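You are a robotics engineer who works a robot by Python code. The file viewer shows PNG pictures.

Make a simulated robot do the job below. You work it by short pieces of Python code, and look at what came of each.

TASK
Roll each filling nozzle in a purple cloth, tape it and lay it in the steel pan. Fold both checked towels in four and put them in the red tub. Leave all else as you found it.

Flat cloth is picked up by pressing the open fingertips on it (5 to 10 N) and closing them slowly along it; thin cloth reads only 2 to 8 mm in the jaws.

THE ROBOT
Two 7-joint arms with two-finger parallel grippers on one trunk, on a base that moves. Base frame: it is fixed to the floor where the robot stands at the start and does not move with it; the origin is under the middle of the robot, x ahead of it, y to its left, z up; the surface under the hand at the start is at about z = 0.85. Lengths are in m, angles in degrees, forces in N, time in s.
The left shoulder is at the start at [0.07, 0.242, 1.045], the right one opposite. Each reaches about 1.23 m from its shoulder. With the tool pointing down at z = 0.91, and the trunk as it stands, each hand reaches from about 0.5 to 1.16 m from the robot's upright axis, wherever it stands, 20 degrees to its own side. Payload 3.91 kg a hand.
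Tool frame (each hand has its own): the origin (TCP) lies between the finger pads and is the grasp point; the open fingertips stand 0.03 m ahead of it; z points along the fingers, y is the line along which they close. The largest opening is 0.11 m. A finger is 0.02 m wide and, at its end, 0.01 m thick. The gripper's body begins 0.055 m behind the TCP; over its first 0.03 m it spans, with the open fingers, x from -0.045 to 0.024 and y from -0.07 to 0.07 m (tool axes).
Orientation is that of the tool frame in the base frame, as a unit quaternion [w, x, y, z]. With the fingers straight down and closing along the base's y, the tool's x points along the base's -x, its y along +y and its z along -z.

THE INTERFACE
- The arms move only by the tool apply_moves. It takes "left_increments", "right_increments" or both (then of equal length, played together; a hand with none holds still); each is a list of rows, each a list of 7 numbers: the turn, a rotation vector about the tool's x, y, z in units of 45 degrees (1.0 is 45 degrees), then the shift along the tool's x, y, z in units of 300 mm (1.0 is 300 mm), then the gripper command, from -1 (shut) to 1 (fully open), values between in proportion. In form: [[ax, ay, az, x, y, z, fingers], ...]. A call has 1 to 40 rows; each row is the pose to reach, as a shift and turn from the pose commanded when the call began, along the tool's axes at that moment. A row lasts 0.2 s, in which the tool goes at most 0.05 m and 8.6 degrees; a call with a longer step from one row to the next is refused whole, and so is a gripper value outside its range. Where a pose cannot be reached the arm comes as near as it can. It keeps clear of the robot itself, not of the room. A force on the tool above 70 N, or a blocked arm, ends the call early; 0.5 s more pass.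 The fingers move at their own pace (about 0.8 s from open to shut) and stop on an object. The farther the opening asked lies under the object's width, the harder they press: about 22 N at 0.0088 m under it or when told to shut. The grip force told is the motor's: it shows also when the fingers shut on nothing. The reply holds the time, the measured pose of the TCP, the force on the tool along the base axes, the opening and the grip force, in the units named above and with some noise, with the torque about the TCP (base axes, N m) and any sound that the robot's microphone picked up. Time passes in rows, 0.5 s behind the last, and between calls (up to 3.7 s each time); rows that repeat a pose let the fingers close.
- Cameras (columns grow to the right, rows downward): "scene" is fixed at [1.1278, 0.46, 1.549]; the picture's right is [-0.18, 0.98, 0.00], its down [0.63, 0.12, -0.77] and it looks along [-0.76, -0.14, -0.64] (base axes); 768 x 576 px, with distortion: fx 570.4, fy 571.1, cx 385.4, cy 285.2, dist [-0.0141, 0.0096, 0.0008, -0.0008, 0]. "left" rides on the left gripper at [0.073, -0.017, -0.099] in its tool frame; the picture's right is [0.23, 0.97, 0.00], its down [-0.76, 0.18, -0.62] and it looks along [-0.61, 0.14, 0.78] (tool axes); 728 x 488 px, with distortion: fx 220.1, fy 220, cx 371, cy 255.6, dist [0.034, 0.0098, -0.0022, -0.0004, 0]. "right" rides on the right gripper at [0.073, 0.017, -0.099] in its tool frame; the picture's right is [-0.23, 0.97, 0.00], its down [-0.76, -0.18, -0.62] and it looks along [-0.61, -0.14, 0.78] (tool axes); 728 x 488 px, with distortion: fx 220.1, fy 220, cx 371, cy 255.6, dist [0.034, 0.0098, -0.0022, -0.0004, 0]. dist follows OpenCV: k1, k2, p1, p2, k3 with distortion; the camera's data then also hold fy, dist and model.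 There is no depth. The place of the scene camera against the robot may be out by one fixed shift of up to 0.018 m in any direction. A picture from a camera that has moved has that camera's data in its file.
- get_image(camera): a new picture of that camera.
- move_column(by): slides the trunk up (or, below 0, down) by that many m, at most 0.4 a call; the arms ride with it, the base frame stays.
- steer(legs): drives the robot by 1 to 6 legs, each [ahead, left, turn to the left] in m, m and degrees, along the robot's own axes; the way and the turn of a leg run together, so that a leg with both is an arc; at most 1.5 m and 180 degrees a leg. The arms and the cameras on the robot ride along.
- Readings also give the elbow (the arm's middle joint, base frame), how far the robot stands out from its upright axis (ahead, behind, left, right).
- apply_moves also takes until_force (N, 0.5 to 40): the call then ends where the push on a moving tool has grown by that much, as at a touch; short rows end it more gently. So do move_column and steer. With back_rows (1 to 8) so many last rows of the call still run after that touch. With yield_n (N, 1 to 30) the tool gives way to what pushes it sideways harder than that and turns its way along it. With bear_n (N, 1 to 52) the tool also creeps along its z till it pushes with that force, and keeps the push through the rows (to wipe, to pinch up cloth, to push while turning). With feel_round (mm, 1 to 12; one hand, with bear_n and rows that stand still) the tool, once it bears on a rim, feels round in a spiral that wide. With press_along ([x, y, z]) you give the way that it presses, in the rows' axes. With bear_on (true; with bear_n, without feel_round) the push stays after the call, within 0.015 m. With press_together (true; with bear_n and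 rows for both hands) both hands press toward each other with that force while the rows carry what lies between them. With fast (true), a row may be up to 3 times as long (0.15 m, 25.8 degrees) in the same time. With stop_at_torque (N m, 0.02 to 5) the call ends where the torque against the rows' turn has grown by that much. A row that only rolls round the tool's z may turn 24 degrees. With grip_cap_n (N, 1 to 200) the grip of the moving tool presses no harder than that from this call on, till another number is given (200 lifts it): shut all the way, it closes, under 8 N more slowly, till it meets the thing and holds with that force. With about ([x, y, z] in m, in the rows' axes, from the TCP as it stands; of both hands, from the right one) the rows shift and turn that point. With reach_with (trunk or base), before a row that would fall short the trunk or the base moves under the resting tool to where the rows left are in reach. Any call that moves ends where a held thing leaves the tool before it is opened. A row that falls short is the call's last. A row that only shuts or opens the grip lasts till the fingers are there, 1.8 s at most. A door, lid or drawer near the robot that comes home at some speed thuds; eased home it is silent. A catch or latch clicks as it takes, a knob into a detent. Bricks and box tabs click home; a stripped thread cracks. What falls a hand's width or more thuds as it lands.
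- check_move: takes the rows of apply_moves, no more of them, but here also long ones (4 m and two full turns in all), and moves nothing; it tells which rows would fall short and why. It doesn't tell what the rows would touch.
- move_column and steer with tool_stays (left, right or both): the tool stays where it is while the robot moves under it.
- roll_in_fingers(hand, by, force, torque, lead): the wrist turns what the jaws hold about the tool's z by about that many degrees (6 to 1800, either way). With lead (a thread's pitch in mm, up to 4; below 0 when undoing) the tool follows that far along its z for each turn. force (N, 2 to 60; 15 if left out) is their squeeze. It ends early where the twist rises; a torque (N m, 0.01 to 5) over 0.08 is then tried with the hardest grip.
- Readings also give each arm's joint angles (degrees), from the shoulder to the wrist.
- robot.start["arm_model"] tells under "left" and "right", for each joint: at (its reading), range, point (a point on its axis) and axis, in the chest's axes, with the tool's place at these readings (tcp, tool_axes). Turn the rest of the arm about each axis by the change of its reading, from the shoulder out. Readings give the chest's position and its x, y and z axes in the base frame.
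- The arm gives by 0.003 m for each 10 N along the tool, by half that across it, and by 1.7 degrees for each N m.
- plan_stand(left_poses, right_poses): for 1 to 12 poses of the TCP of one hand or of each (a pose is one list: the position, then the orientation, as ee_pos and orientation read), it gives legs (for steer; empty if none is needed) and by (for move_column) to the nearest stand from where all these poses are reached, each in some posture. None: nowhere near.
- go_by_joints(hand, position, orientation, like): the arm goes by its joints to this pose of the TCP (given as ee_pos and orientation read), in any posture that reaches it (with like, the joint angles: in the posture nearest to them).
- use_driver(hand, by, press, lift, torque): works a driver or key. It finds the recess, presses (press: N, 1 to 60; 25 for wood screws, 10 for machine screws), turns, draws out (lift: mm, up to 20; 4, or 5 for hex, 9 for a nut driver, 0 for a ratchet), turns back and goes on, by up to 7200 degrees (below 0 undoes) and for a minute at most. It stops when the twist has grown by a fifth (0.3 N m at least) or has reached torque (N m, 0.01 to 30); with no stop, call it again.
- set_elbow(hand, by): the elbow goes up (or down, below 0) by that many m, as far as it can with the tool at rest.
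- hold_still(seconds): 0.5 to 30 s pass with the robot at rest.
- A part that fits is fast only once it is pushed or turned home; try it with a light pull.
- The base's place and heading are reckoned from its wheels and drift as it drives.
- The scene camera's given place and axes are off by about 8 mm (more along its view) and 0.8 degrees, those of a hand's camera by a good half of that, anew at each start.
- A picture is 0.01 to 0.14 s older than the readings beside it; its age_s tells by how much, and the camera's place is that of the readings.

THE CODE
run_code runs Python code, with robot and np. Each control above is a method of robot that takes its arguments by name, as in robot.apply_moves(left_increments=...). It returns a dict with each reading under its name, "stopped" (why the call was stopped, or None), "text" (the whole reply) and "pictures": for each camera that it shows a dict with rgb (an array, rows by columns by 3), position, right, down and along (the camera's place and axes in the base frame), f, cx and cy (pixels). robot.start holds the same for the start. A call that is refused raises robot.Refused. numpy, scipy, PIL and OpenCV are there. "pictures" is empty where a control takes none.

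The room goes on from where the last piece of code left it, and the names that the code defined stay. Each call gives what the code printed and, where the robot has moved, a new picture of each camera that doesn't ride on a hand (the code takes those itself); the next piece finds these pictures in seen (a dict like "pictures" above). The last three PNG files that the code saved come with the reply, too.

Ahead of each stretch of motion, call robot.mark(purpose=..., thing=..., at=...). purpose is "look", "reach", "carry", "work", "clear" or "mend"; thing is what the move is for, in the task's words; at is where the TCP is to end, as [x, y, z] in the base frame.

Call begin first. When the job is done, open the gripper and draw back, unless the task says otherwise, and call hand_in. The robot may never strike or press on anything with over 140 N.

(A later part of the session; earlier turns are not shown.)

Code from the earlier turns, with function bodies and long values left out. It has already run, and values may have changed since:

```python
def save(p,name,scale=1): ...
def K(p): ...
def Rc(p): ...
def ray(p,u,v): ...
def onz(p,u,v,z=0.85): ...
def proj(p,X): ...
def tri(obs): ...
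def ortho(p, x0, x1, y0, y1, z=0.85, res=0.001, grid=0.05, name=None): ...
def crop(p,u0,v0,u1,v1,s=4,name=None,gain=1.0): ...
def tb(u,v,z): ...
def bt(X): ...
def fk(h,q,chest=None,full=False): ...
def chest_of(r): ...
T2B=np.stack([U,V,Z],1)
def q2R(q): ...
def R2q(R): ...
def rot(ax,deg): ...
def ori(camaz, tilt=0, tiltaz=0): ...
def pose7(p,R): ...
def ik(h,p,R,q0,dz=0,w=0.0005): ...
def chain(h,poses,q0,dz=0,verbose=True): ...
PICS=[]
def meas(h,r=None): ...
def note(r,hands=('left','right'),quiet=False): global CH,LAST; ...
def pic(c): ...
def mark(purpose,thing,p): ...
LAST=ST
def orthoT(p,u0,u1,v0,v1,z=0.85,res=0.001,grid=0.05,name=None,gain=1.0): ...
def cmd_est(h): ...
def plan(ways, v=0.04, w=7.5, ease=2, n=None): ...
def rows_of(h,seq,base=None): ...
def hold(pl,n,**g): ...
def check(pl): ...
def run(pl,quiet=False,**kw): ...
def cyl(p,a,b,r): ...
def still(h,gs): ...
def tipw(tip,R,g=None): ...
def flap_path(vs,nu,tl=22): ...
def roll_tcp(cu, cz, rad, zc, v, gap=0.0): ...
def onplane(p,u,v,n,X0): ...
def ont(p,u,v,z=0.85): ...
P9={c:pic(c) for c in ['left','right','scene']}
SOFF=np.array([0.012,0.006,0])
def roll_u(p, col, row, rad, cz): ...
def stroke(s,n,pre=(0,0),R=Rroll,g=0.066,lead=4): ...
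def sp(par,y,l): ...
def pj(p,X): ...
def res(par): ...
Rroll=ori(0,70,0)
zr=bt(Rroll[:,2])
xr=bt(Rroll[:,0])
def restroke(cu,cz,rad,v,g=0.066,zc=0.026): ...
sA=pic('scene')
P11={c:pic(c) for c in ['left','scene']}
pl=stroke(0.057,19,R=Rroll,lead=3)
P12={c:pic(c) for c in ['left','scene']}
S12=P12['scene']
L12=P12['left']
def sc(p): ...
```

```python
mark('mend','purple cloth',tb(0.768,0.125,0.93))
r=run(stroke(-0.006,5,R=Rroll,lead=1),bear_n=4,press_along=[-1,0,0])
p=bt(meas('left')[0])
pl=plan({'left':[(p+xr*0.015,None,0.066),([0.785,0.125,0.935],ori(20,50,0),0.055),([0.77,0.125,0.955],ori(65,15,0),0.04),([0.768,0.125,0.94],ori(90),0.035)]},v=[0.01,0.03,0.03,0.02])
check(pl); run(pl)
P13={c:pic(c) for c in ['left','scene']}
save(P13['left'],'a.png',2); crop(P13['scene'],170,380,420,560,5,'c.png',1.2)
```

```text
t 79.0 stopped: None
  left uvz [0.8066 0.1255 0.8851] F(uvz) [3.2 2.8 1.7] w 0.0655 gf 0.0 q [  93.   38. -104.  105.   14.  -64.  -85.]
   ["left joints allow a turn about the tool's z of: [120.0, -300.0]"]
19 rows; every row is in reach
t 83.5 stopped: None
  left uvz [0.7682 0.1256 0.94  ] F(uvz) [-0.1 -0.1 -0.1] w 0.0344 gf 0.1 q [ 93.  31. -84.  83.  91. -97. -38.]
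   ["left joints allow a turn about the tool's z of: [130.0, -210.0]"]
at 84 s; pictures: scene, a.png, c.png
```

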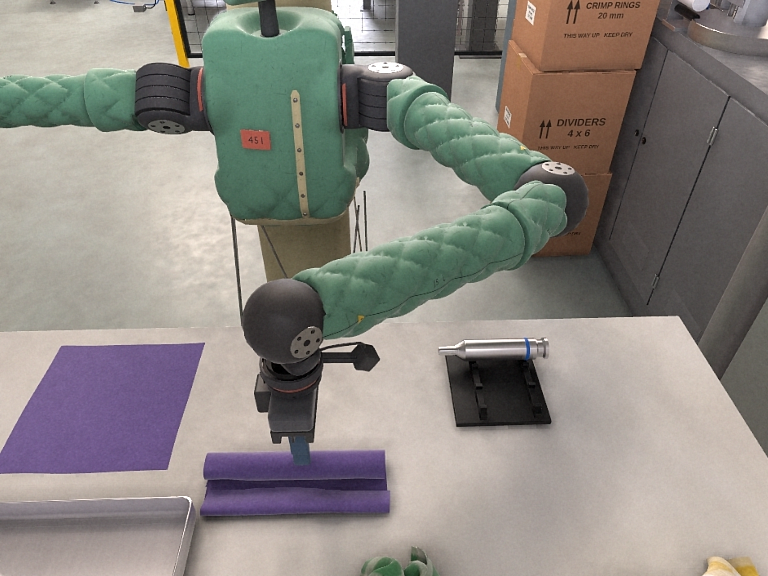

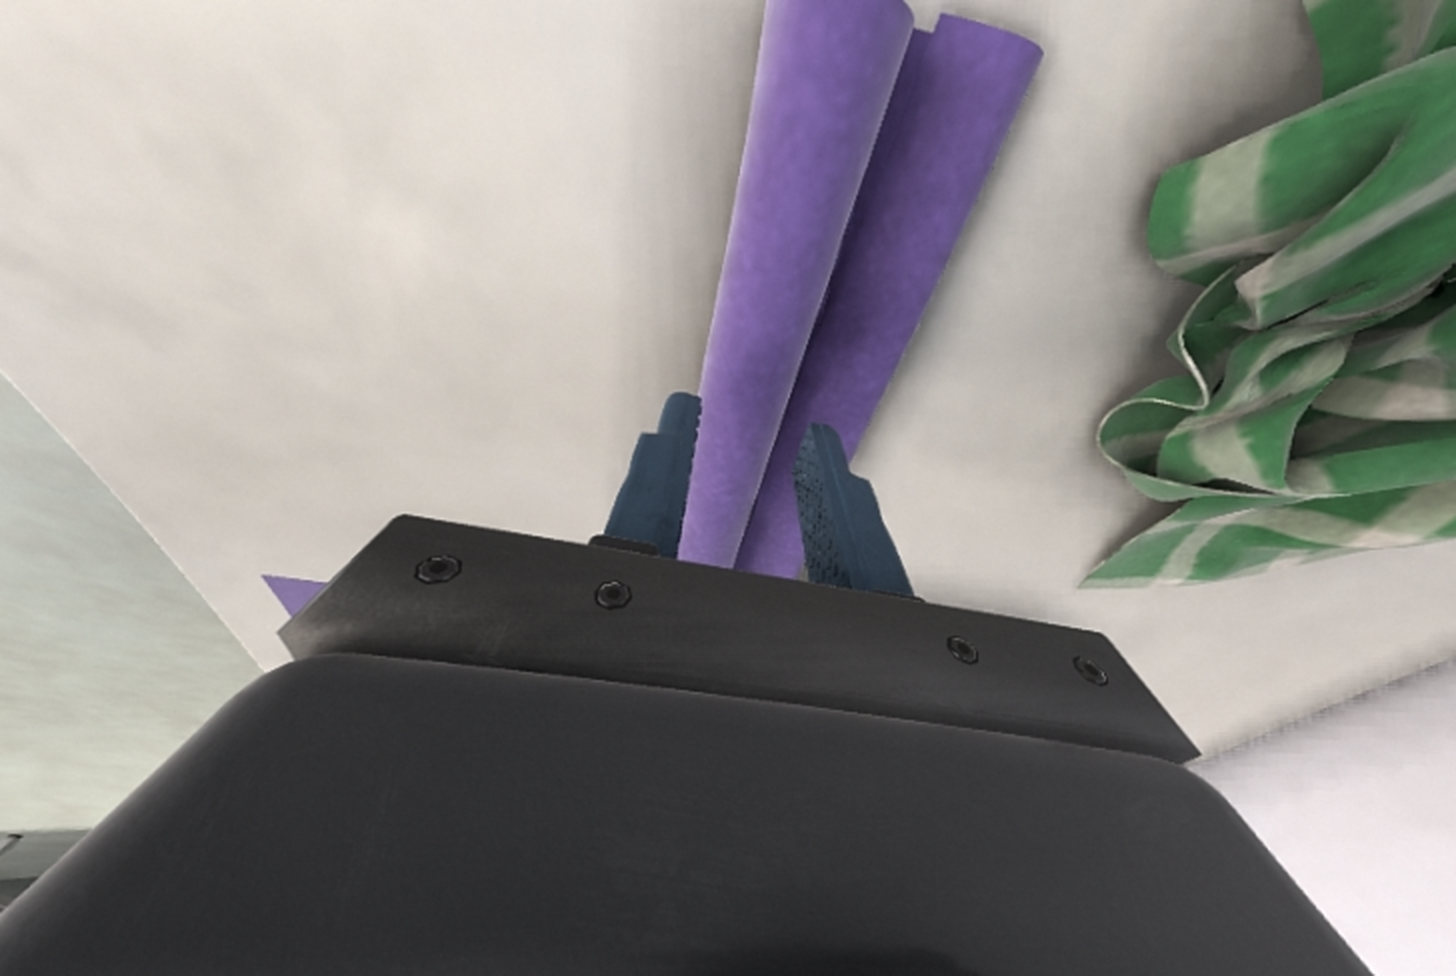

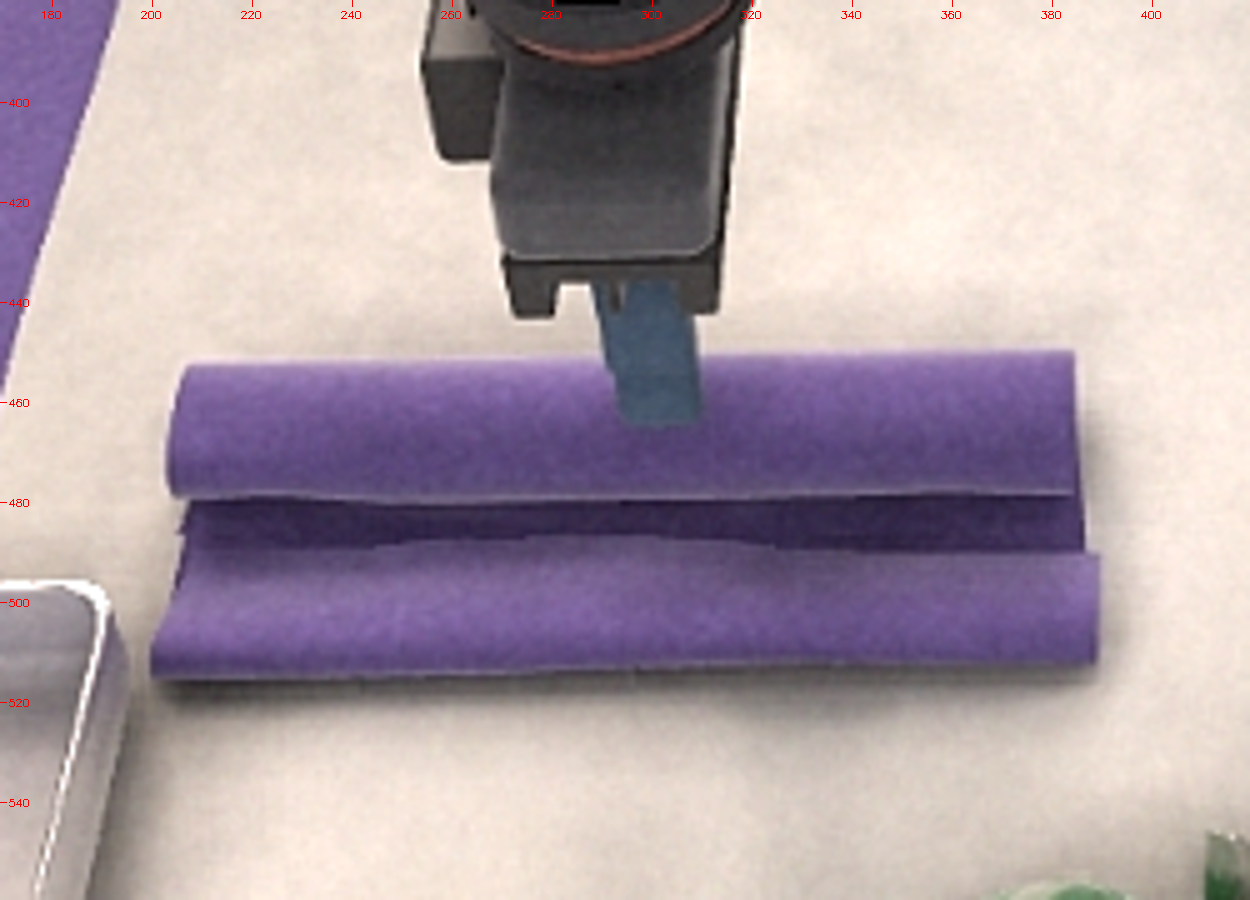

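```python
S13=sc(P13['scene']);L13=P13['left']
print('edge corner',[(bt(X),e) for X,e in [tri([(S13,389.7,490),(L13,470,6.5)])]])
for z in (0.85,0.857,0.865): print('nose',z,ont(S13,300,513.5,z),ont(L13,440,190,z),ont(L13,521,25,z),' edge',ont(S13,290,486.5,z),ont(S13,340,489.5,z))
print('roll',[roll_u(P13['scene'],c,r_,0.0205,0.870) for c,r_ in [(215,452.3),(300,451),(375,449.5)]])
print(cyl(L13,(360,130),(418,135),0.021),cyl(L13,(360,130),(418,135),0.020))
orthoT(L13,0.72,0.92,0.05,0.27,z=0.858,res=0.00025,grid=0.02,name='a.png',gain=1.2)
```

```text
edge corner [(array([0.7997, 0.2372, 0.848 ]), [0.0015, 0.0015])]
nose 0.85 [0.831  0.1185 0.85  ] [0.8278 0.1384 0.85  ] [0.8314 0.2379 0.85  ]  edge [0.7921 0.1018 0.85  ] [0.7986 0.1692 0.85  ]
nose 0.857 [0.8348 0.1194 0.857 ] [0.8249 0.1407 0.857 ] [0.8283 0.2365 0.857 ]  edge [0.7963 0.1029 0.857 ] [0.8027 0.1697 0.857 ]
nose 0.865 [0.8391 0.1206 0.865 ] [0.8215 0.1433 0.865 ] [0.8248 0.2348 0.865 ]  edge [0.8011 0.1043 0.865 ] [0.8074 0.1702 0.865 ]
roll [np.float64(0.7739596752322033), np.float64(0.775350473870077), np.float64(0.7761028712647539)]
[0.771  0.1994 0.8536] [0.7699 0.1994 0.8624]
at 84 s; pictures: a.png
```

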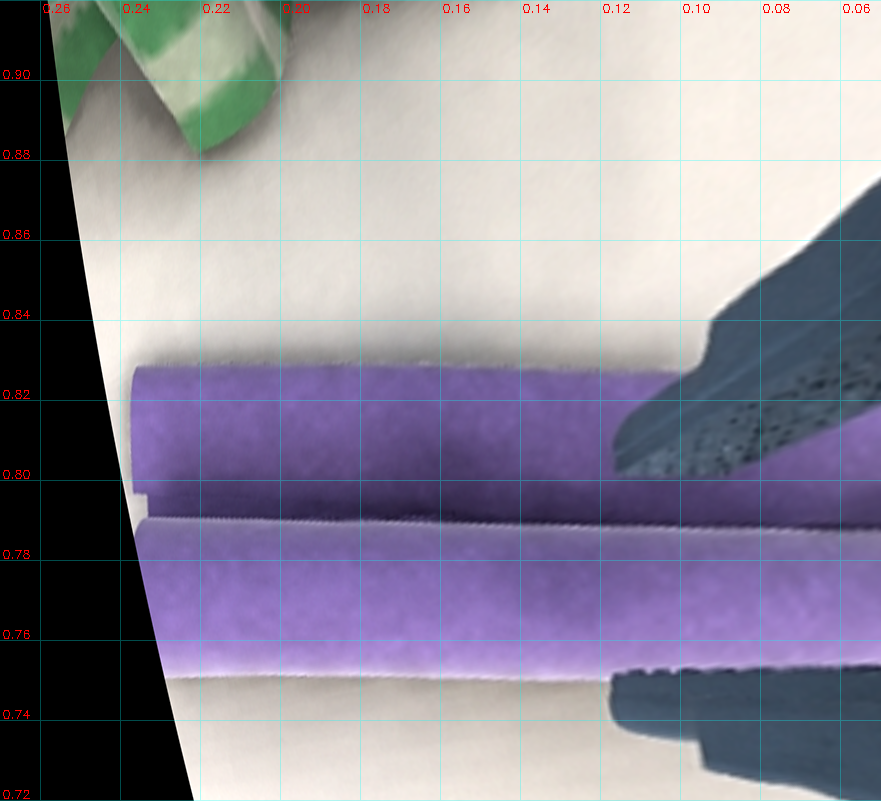

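```python
mark('mend','purple cloth',tb(0.84,0.115,0.883))
pl=plan({'left':[([0.815,0.117,0.925],ori(90),0.028),([0.822,0.115,0.90],None,0.028),([0.822,0.115,0.886],None,0.028)]},v=[0.025,0.015,0.008],ease=1)
run(pl)
a=pic('left')
p=bt(cmd_est('left')[0])
seq=[(p,ori(90),0.028)]*3+[(p+[d,0,0],ori(90),0.028) for d in (0.003,0.007,0.011,0.015,0.018)]
r=run({'left':seq},bear_n=4)
b=pic('left')
crop(a,250,20,600,320,4,'a.png',1.2); crop(b,250,20,600,320,4,'b.png',1.2); crop(pic('scene'),170,380,420,560,5,'c.png',1.2)
```

```text
t 85.2 stopped: None
  left uvz [0.8215 0.1147 0.8854] F(uvz) [-0.1 -0.1  0.3] w 0.0286 gf 0.0 q [ 90.  26. -86.  73.  89. -94. -43.]
   ["left joints allow a turn about the tool's z of: [120.0, -210.0]"]
t 87.2 stopped: None
  left uvz [0.8398 0.1147 0.8812] F(uvz) [-1.8 -0.2  4.2] w 0.0288 gf 0.7 q [ 90.  24. -86.  69.  89. -93. -45.]
   ["left joints allow a turn about the tool's z of: [120.0, -220.0]"]
at 87 s; pictures: scene, a.png, b.png, c.png
```

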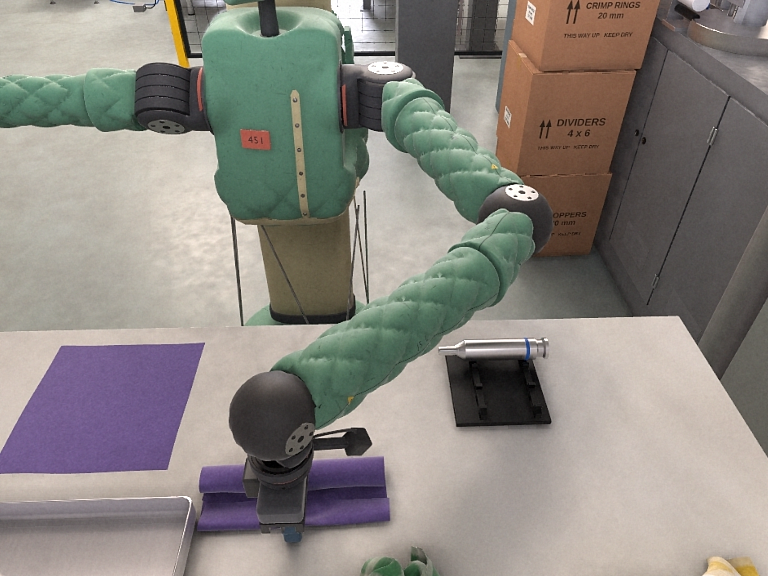

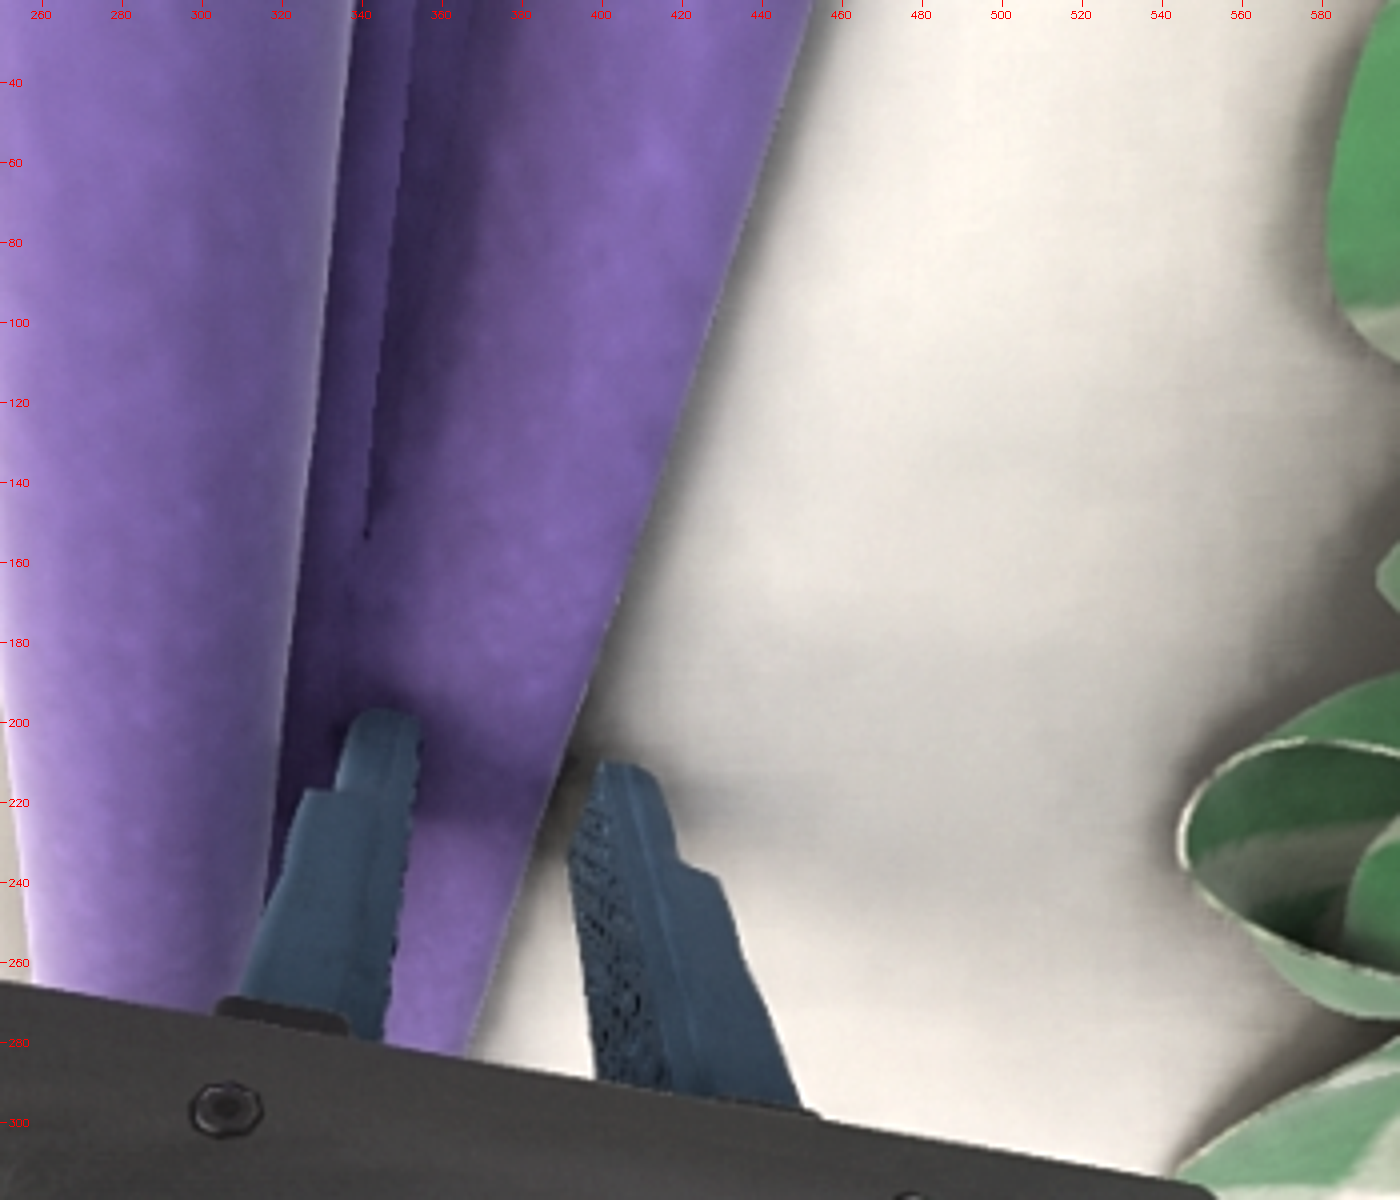

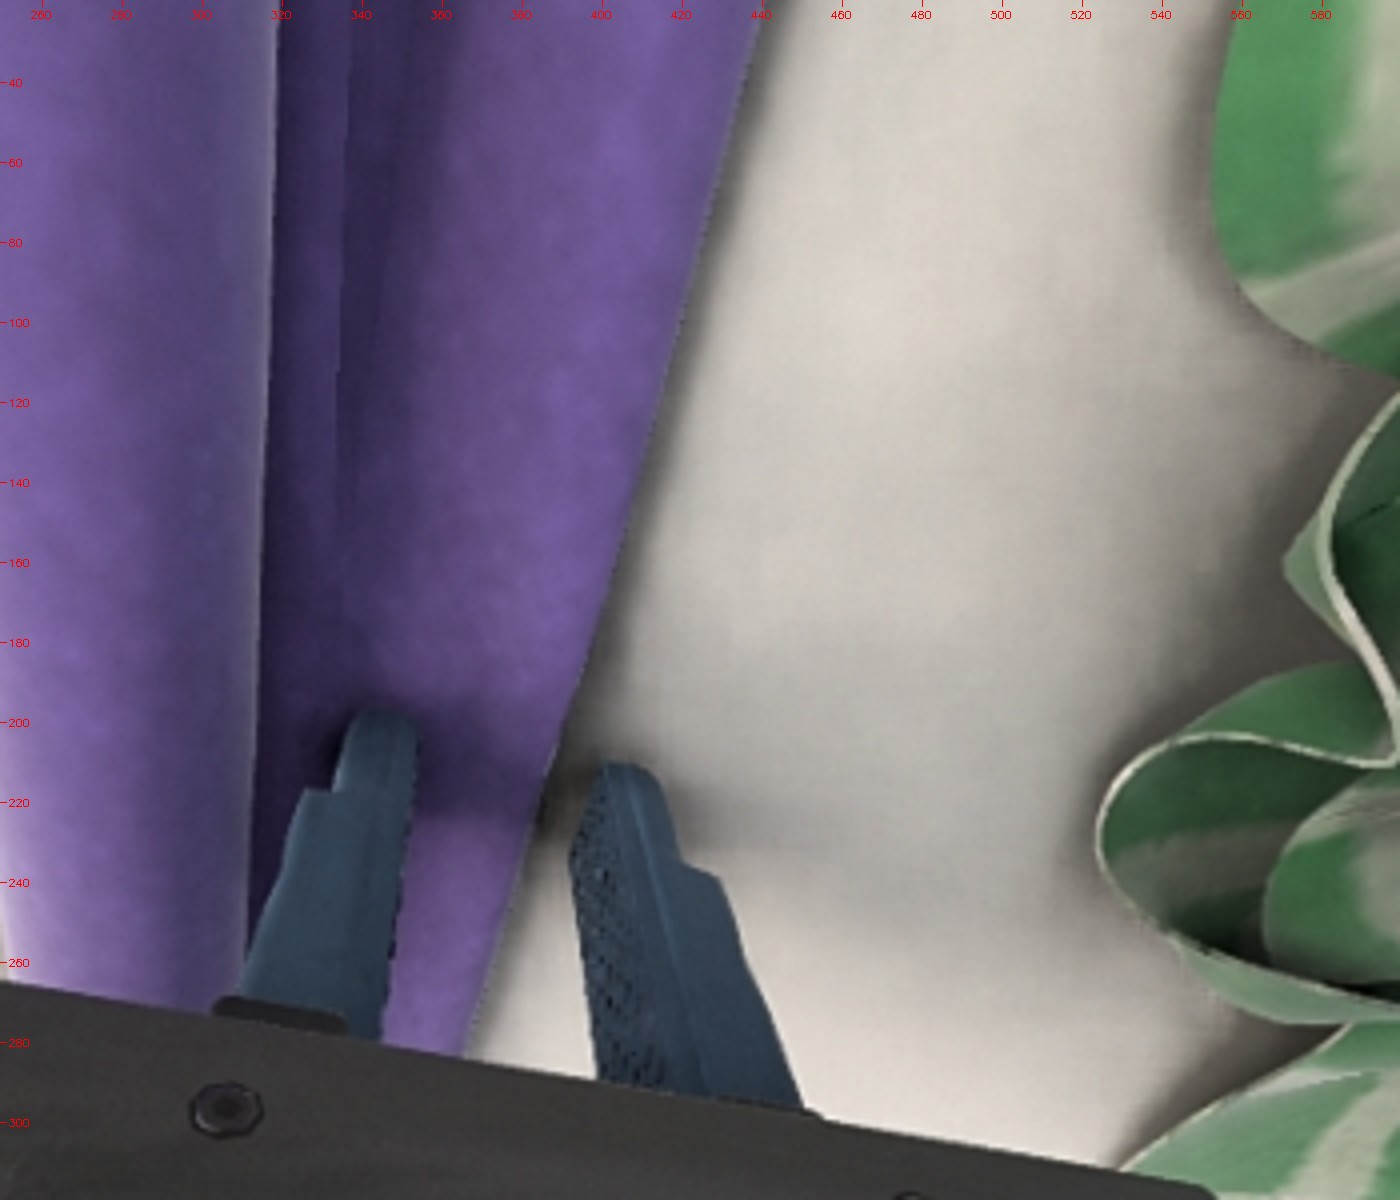

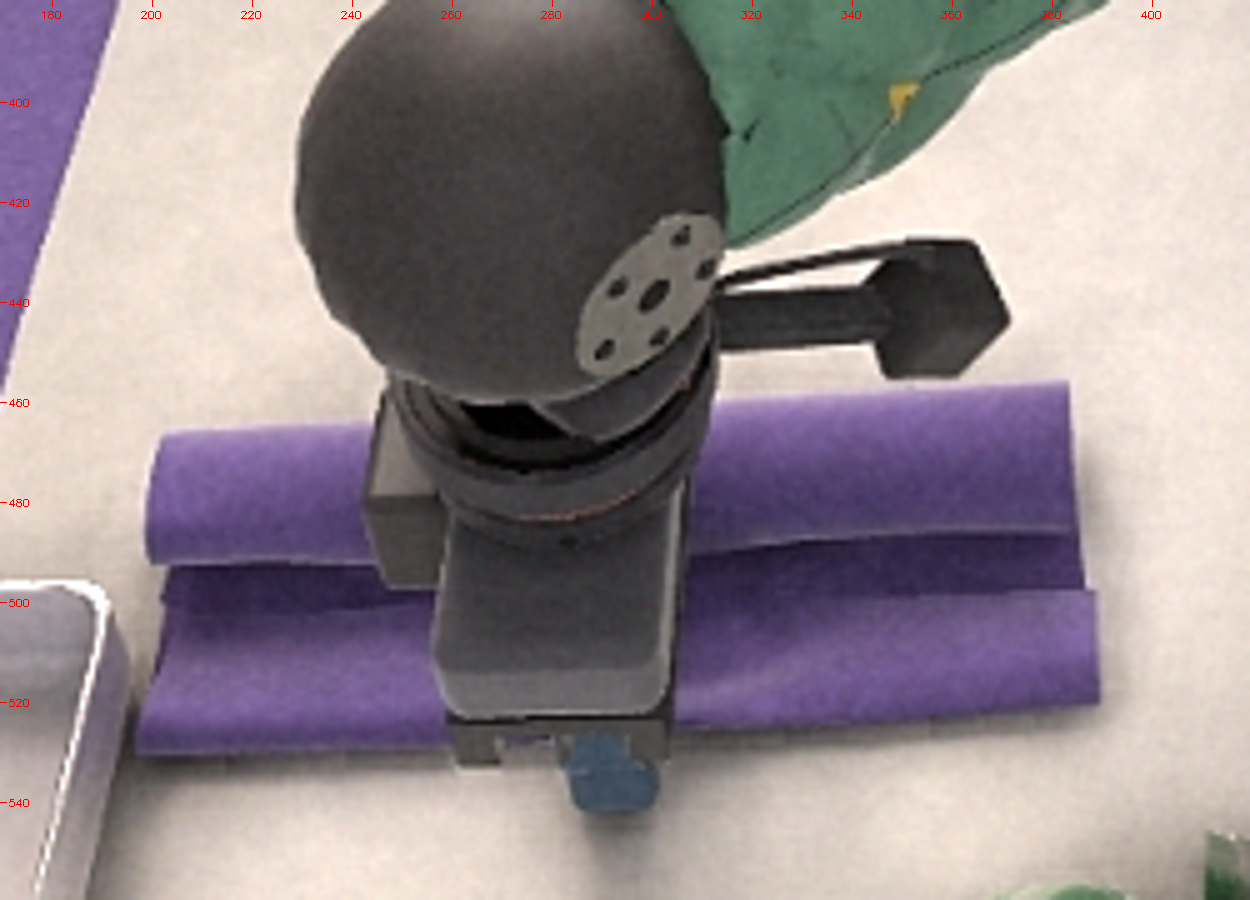

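```python
print('towel loop',ont(b,524,225,0.855),ont(b,524,225,0.87),ont(b,530,310,0.85))
p=bt(meas('left')[0])
pl=plan({'left':[([p[0],0.115,0.885],ori(90),0.028),([p[0]+0.028,0.115,0.885],None,0.028)]},v=0.005,ease=1)
r=run(pl)
b=pic('left')
crop(b,230,20,580,320,4,'b.png',1.2); crop(pic('scene'),170,396,420,576,5,'c.png',1.2)
```

```text
towel loop [0.933  0.1391 0.855 ] [0.9196 0.1451 0.87  ] [1.0001 0.0604 0.85  ]
t 89.1 stopped: None
  left uvz [0.8678 0.1158 0.8844] F(uvz) [-0.2 -0.3  0.3] w 0.0286 gf 0.0 q [ 90.  22. -86.  64.  88. -93. -49.]
   ["left joints allow a turn about the tool's z of: [120.0, -220.0]"]
at 89 s; pictures: scene, b.png, c.png
```

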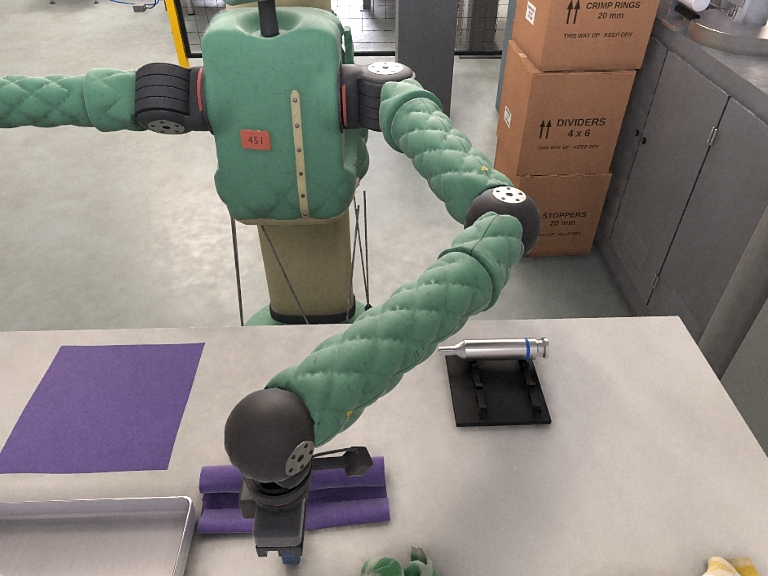

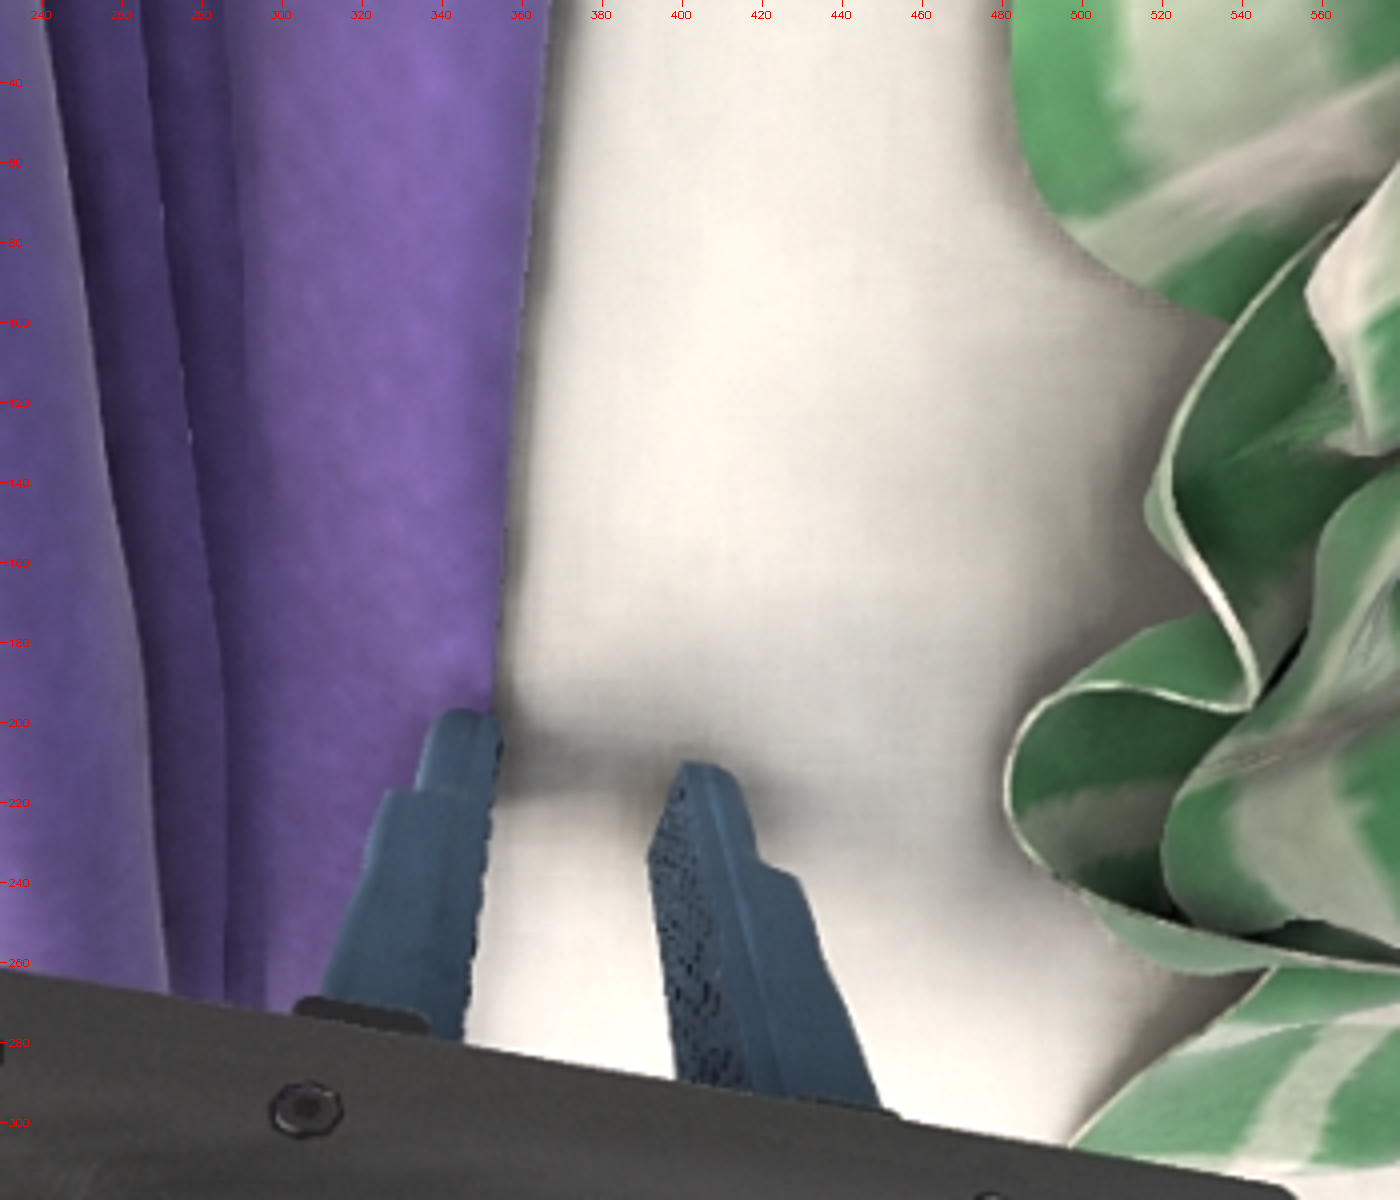

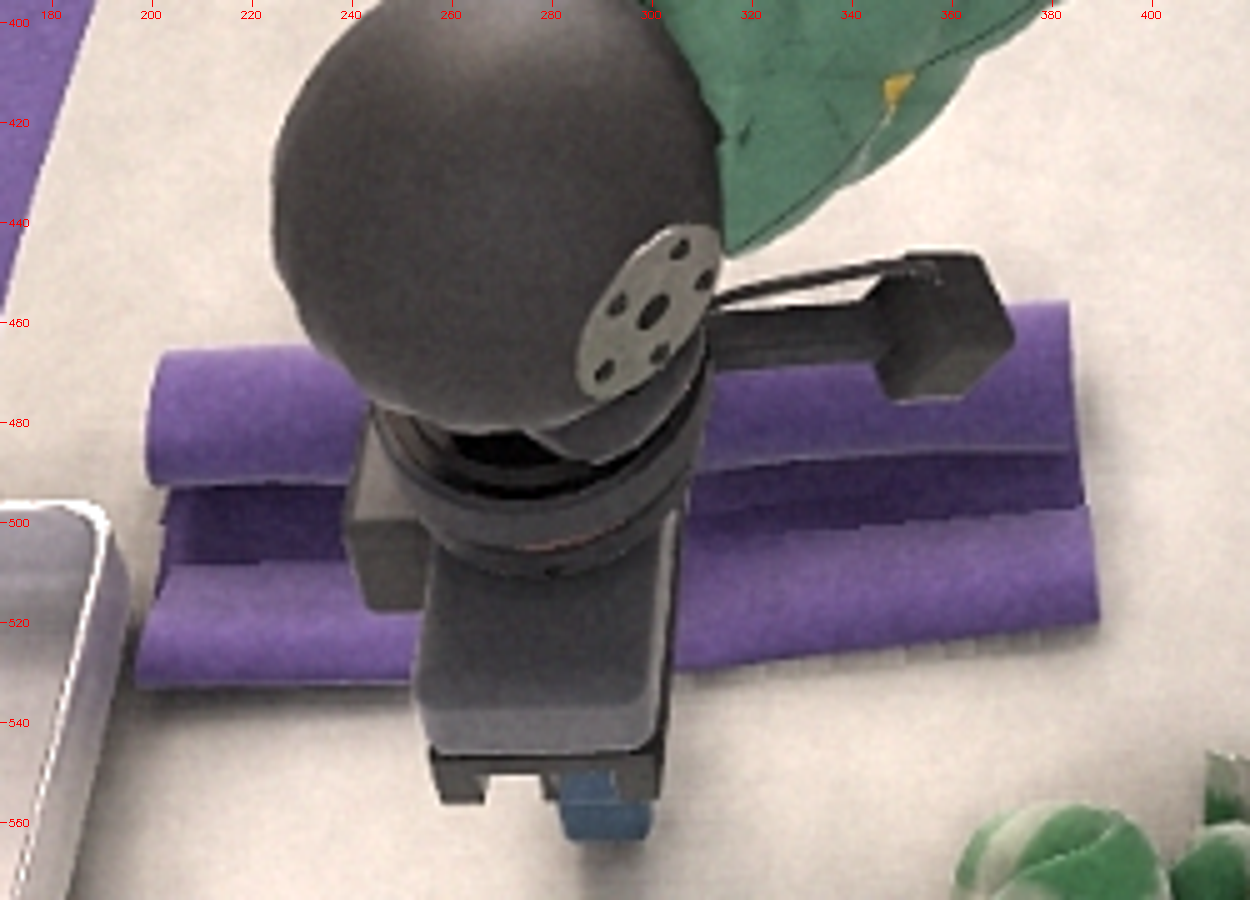

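```python
b2=b
print('core front',ont(b2,264,200,0.866),ont(b2,270,250,0.866),'edge',ont(b2,284,200,0.853),ont(b2,284,200,0.86),ont(b2,286,250,0.86),'nose',ont(b2,354,180,0.852))
sx=PICS[-1]
print([roll_u(sx,c,r_,0.019,0.869) for c,r_ in [(215,465.6),(375,456)]])
mark('mend','purple cloth',tb(0.846,0.115,0.881))
pl=plan({'left':[([0.866,0.115,0.90],ori(90),0.022),([0.84,0.115,0.908],None,0.008),([0.818,0.115,0.9],None,0.0035),([0.817,0.115,0.888],None,0.0035)]},v=[0.012,0.02,0.02,0.008],ease=1)
run(pl)
b=pic('left')
crop(b,230,20,580,320,4,'b.png',1.4); crop(pic('scene'),170,396,420,576,5,'c.png',1.2)
```

```text
core front [0.8035 0.1242 0.866 ] [0.8047 0.0886 0.866 ] edge [0.8104 0.1198 0.853 ] [0.8125 0.1236 0.86  ] [0.8131 0.0858 0.86  ] nose [0.8505 0.1416 0.852 ]
[np.float64(0.7920387259487367), np.float64(0.7837925444131948)]
t 91.1 stopped: None
  left uvz [0.8162 0.1147 0.8884] F(uvz) [ 0.3 -0.3 -0.2] w 0.0042 gf 0.0 q [ 90.  26. -86.  74.  88. -94. -42.]
   ["left joints allow a turn about the tool's z of: [120.0, -210.0]"]
at 91 s; pictures: scene, b.png, c.png
```

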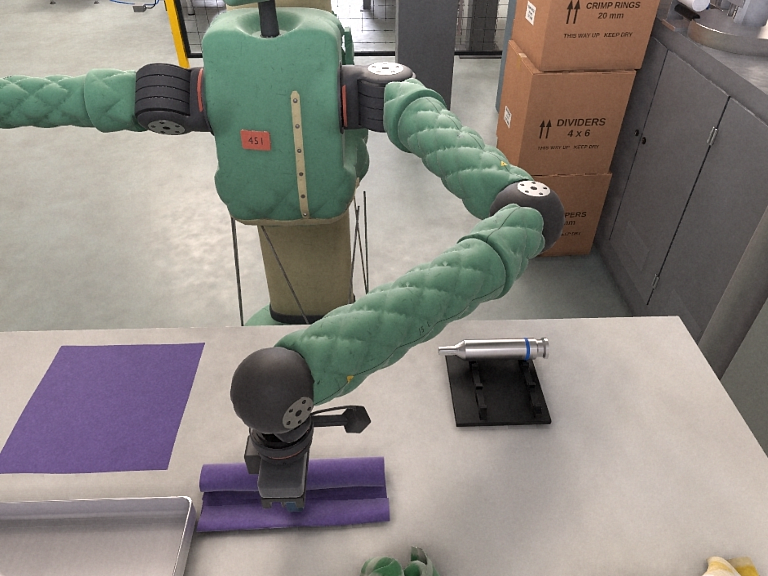

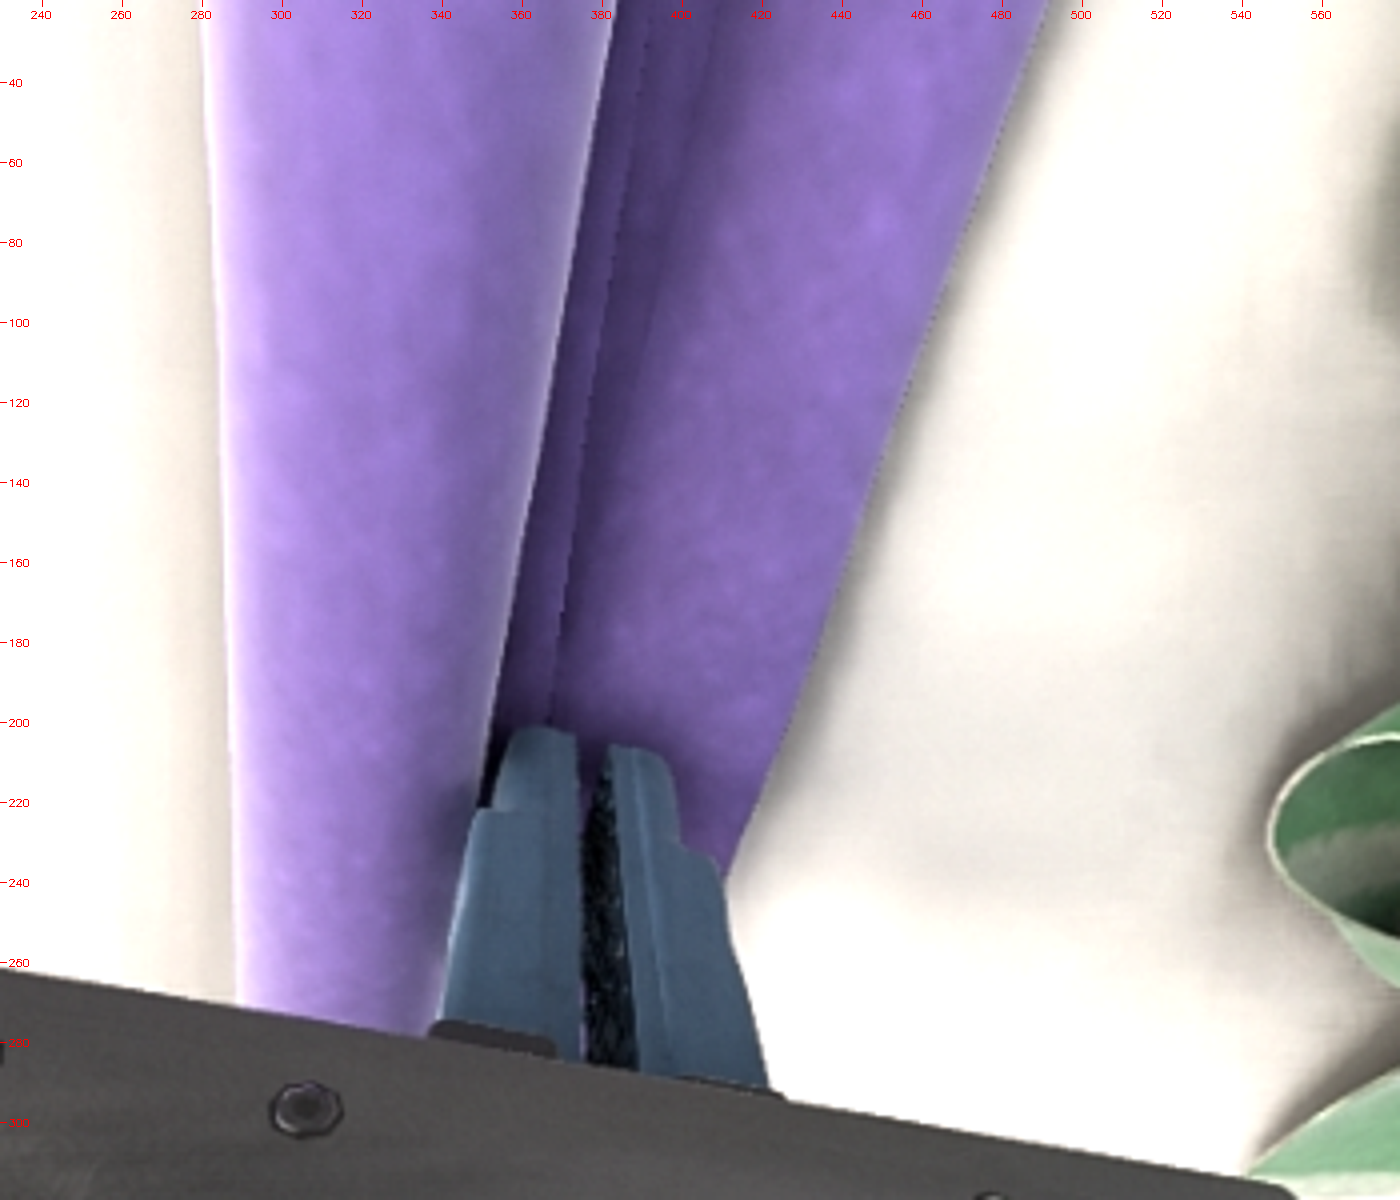

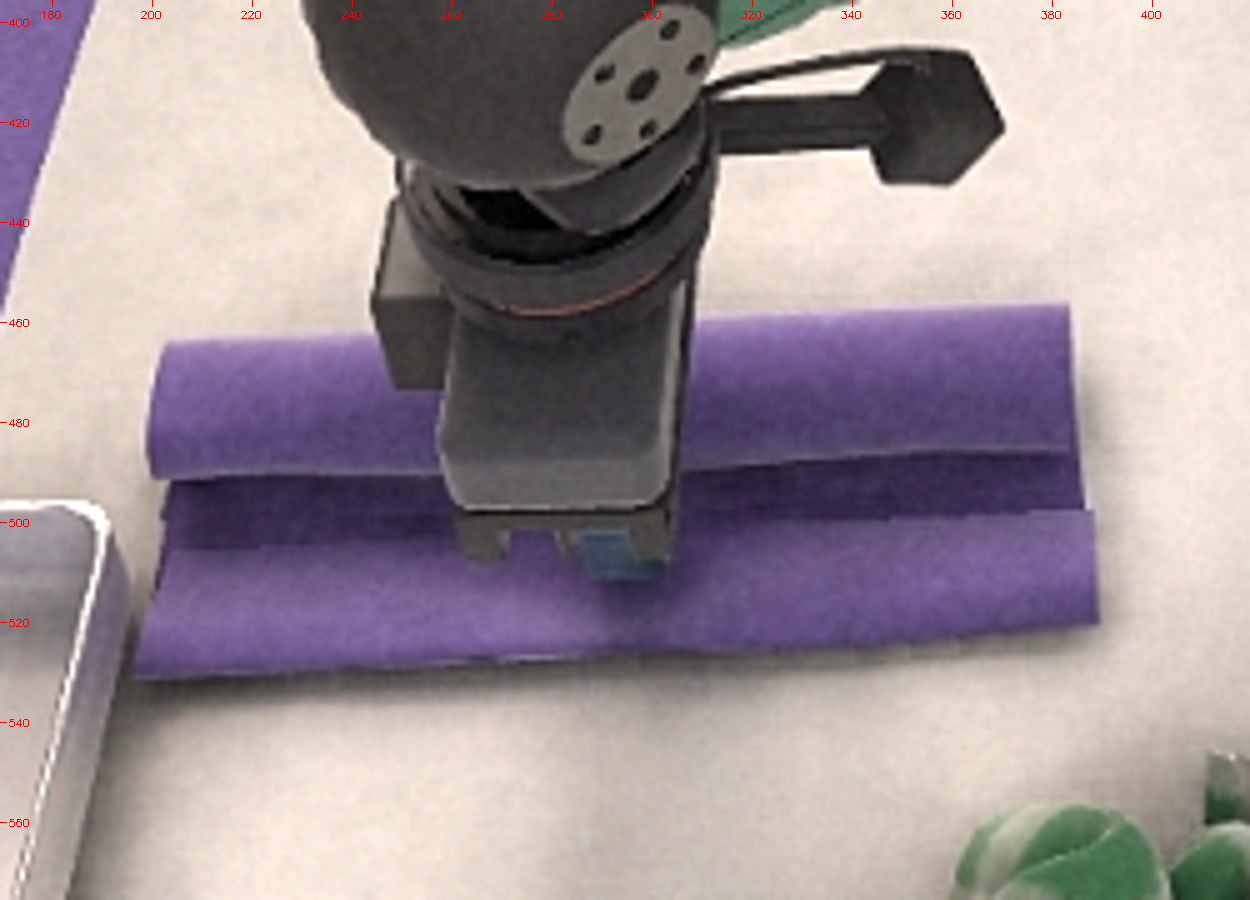

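```python
pl=plan({'left':[([0.8098,0.115,0.886],ori(90),0.0035)]},v=0.004,ease=0); run(pl,quiet=True)
p=bt(cmd_est('left')[0])
seq=[(p,ori(90),0.0035)]*4+[(p+[(g-0.0035)/2,0,0],ori(90),g) for g in np.linspace(0.0035,0.0665,10)[1:]]
seq+=[seq[-1]]
r=run({'left':seq},bear_n=5)
b=pic('left')
crop(b,200,20,550,320,4,'b.png',1.4); crop(pic('scene'),170,396,420,576,5,'c.png',1.2)
```

```text
["left joints allow a turn about the tool's z of: [130.0, -210.0]"]
t 94.9 stopped: None
  left uvz [0.8426 0.1147 0.8836] F(uvz) [-0.2 -0.3 -0.2] w 0.0664 gf 0.1 q [ 90.  24. -85.  69.  88. -94. -45.]
   ["left joints allow a turn about the tool's z of: [120.0, -220.0]"]
at 95 s; pictures: scene, b.png, c.png
```

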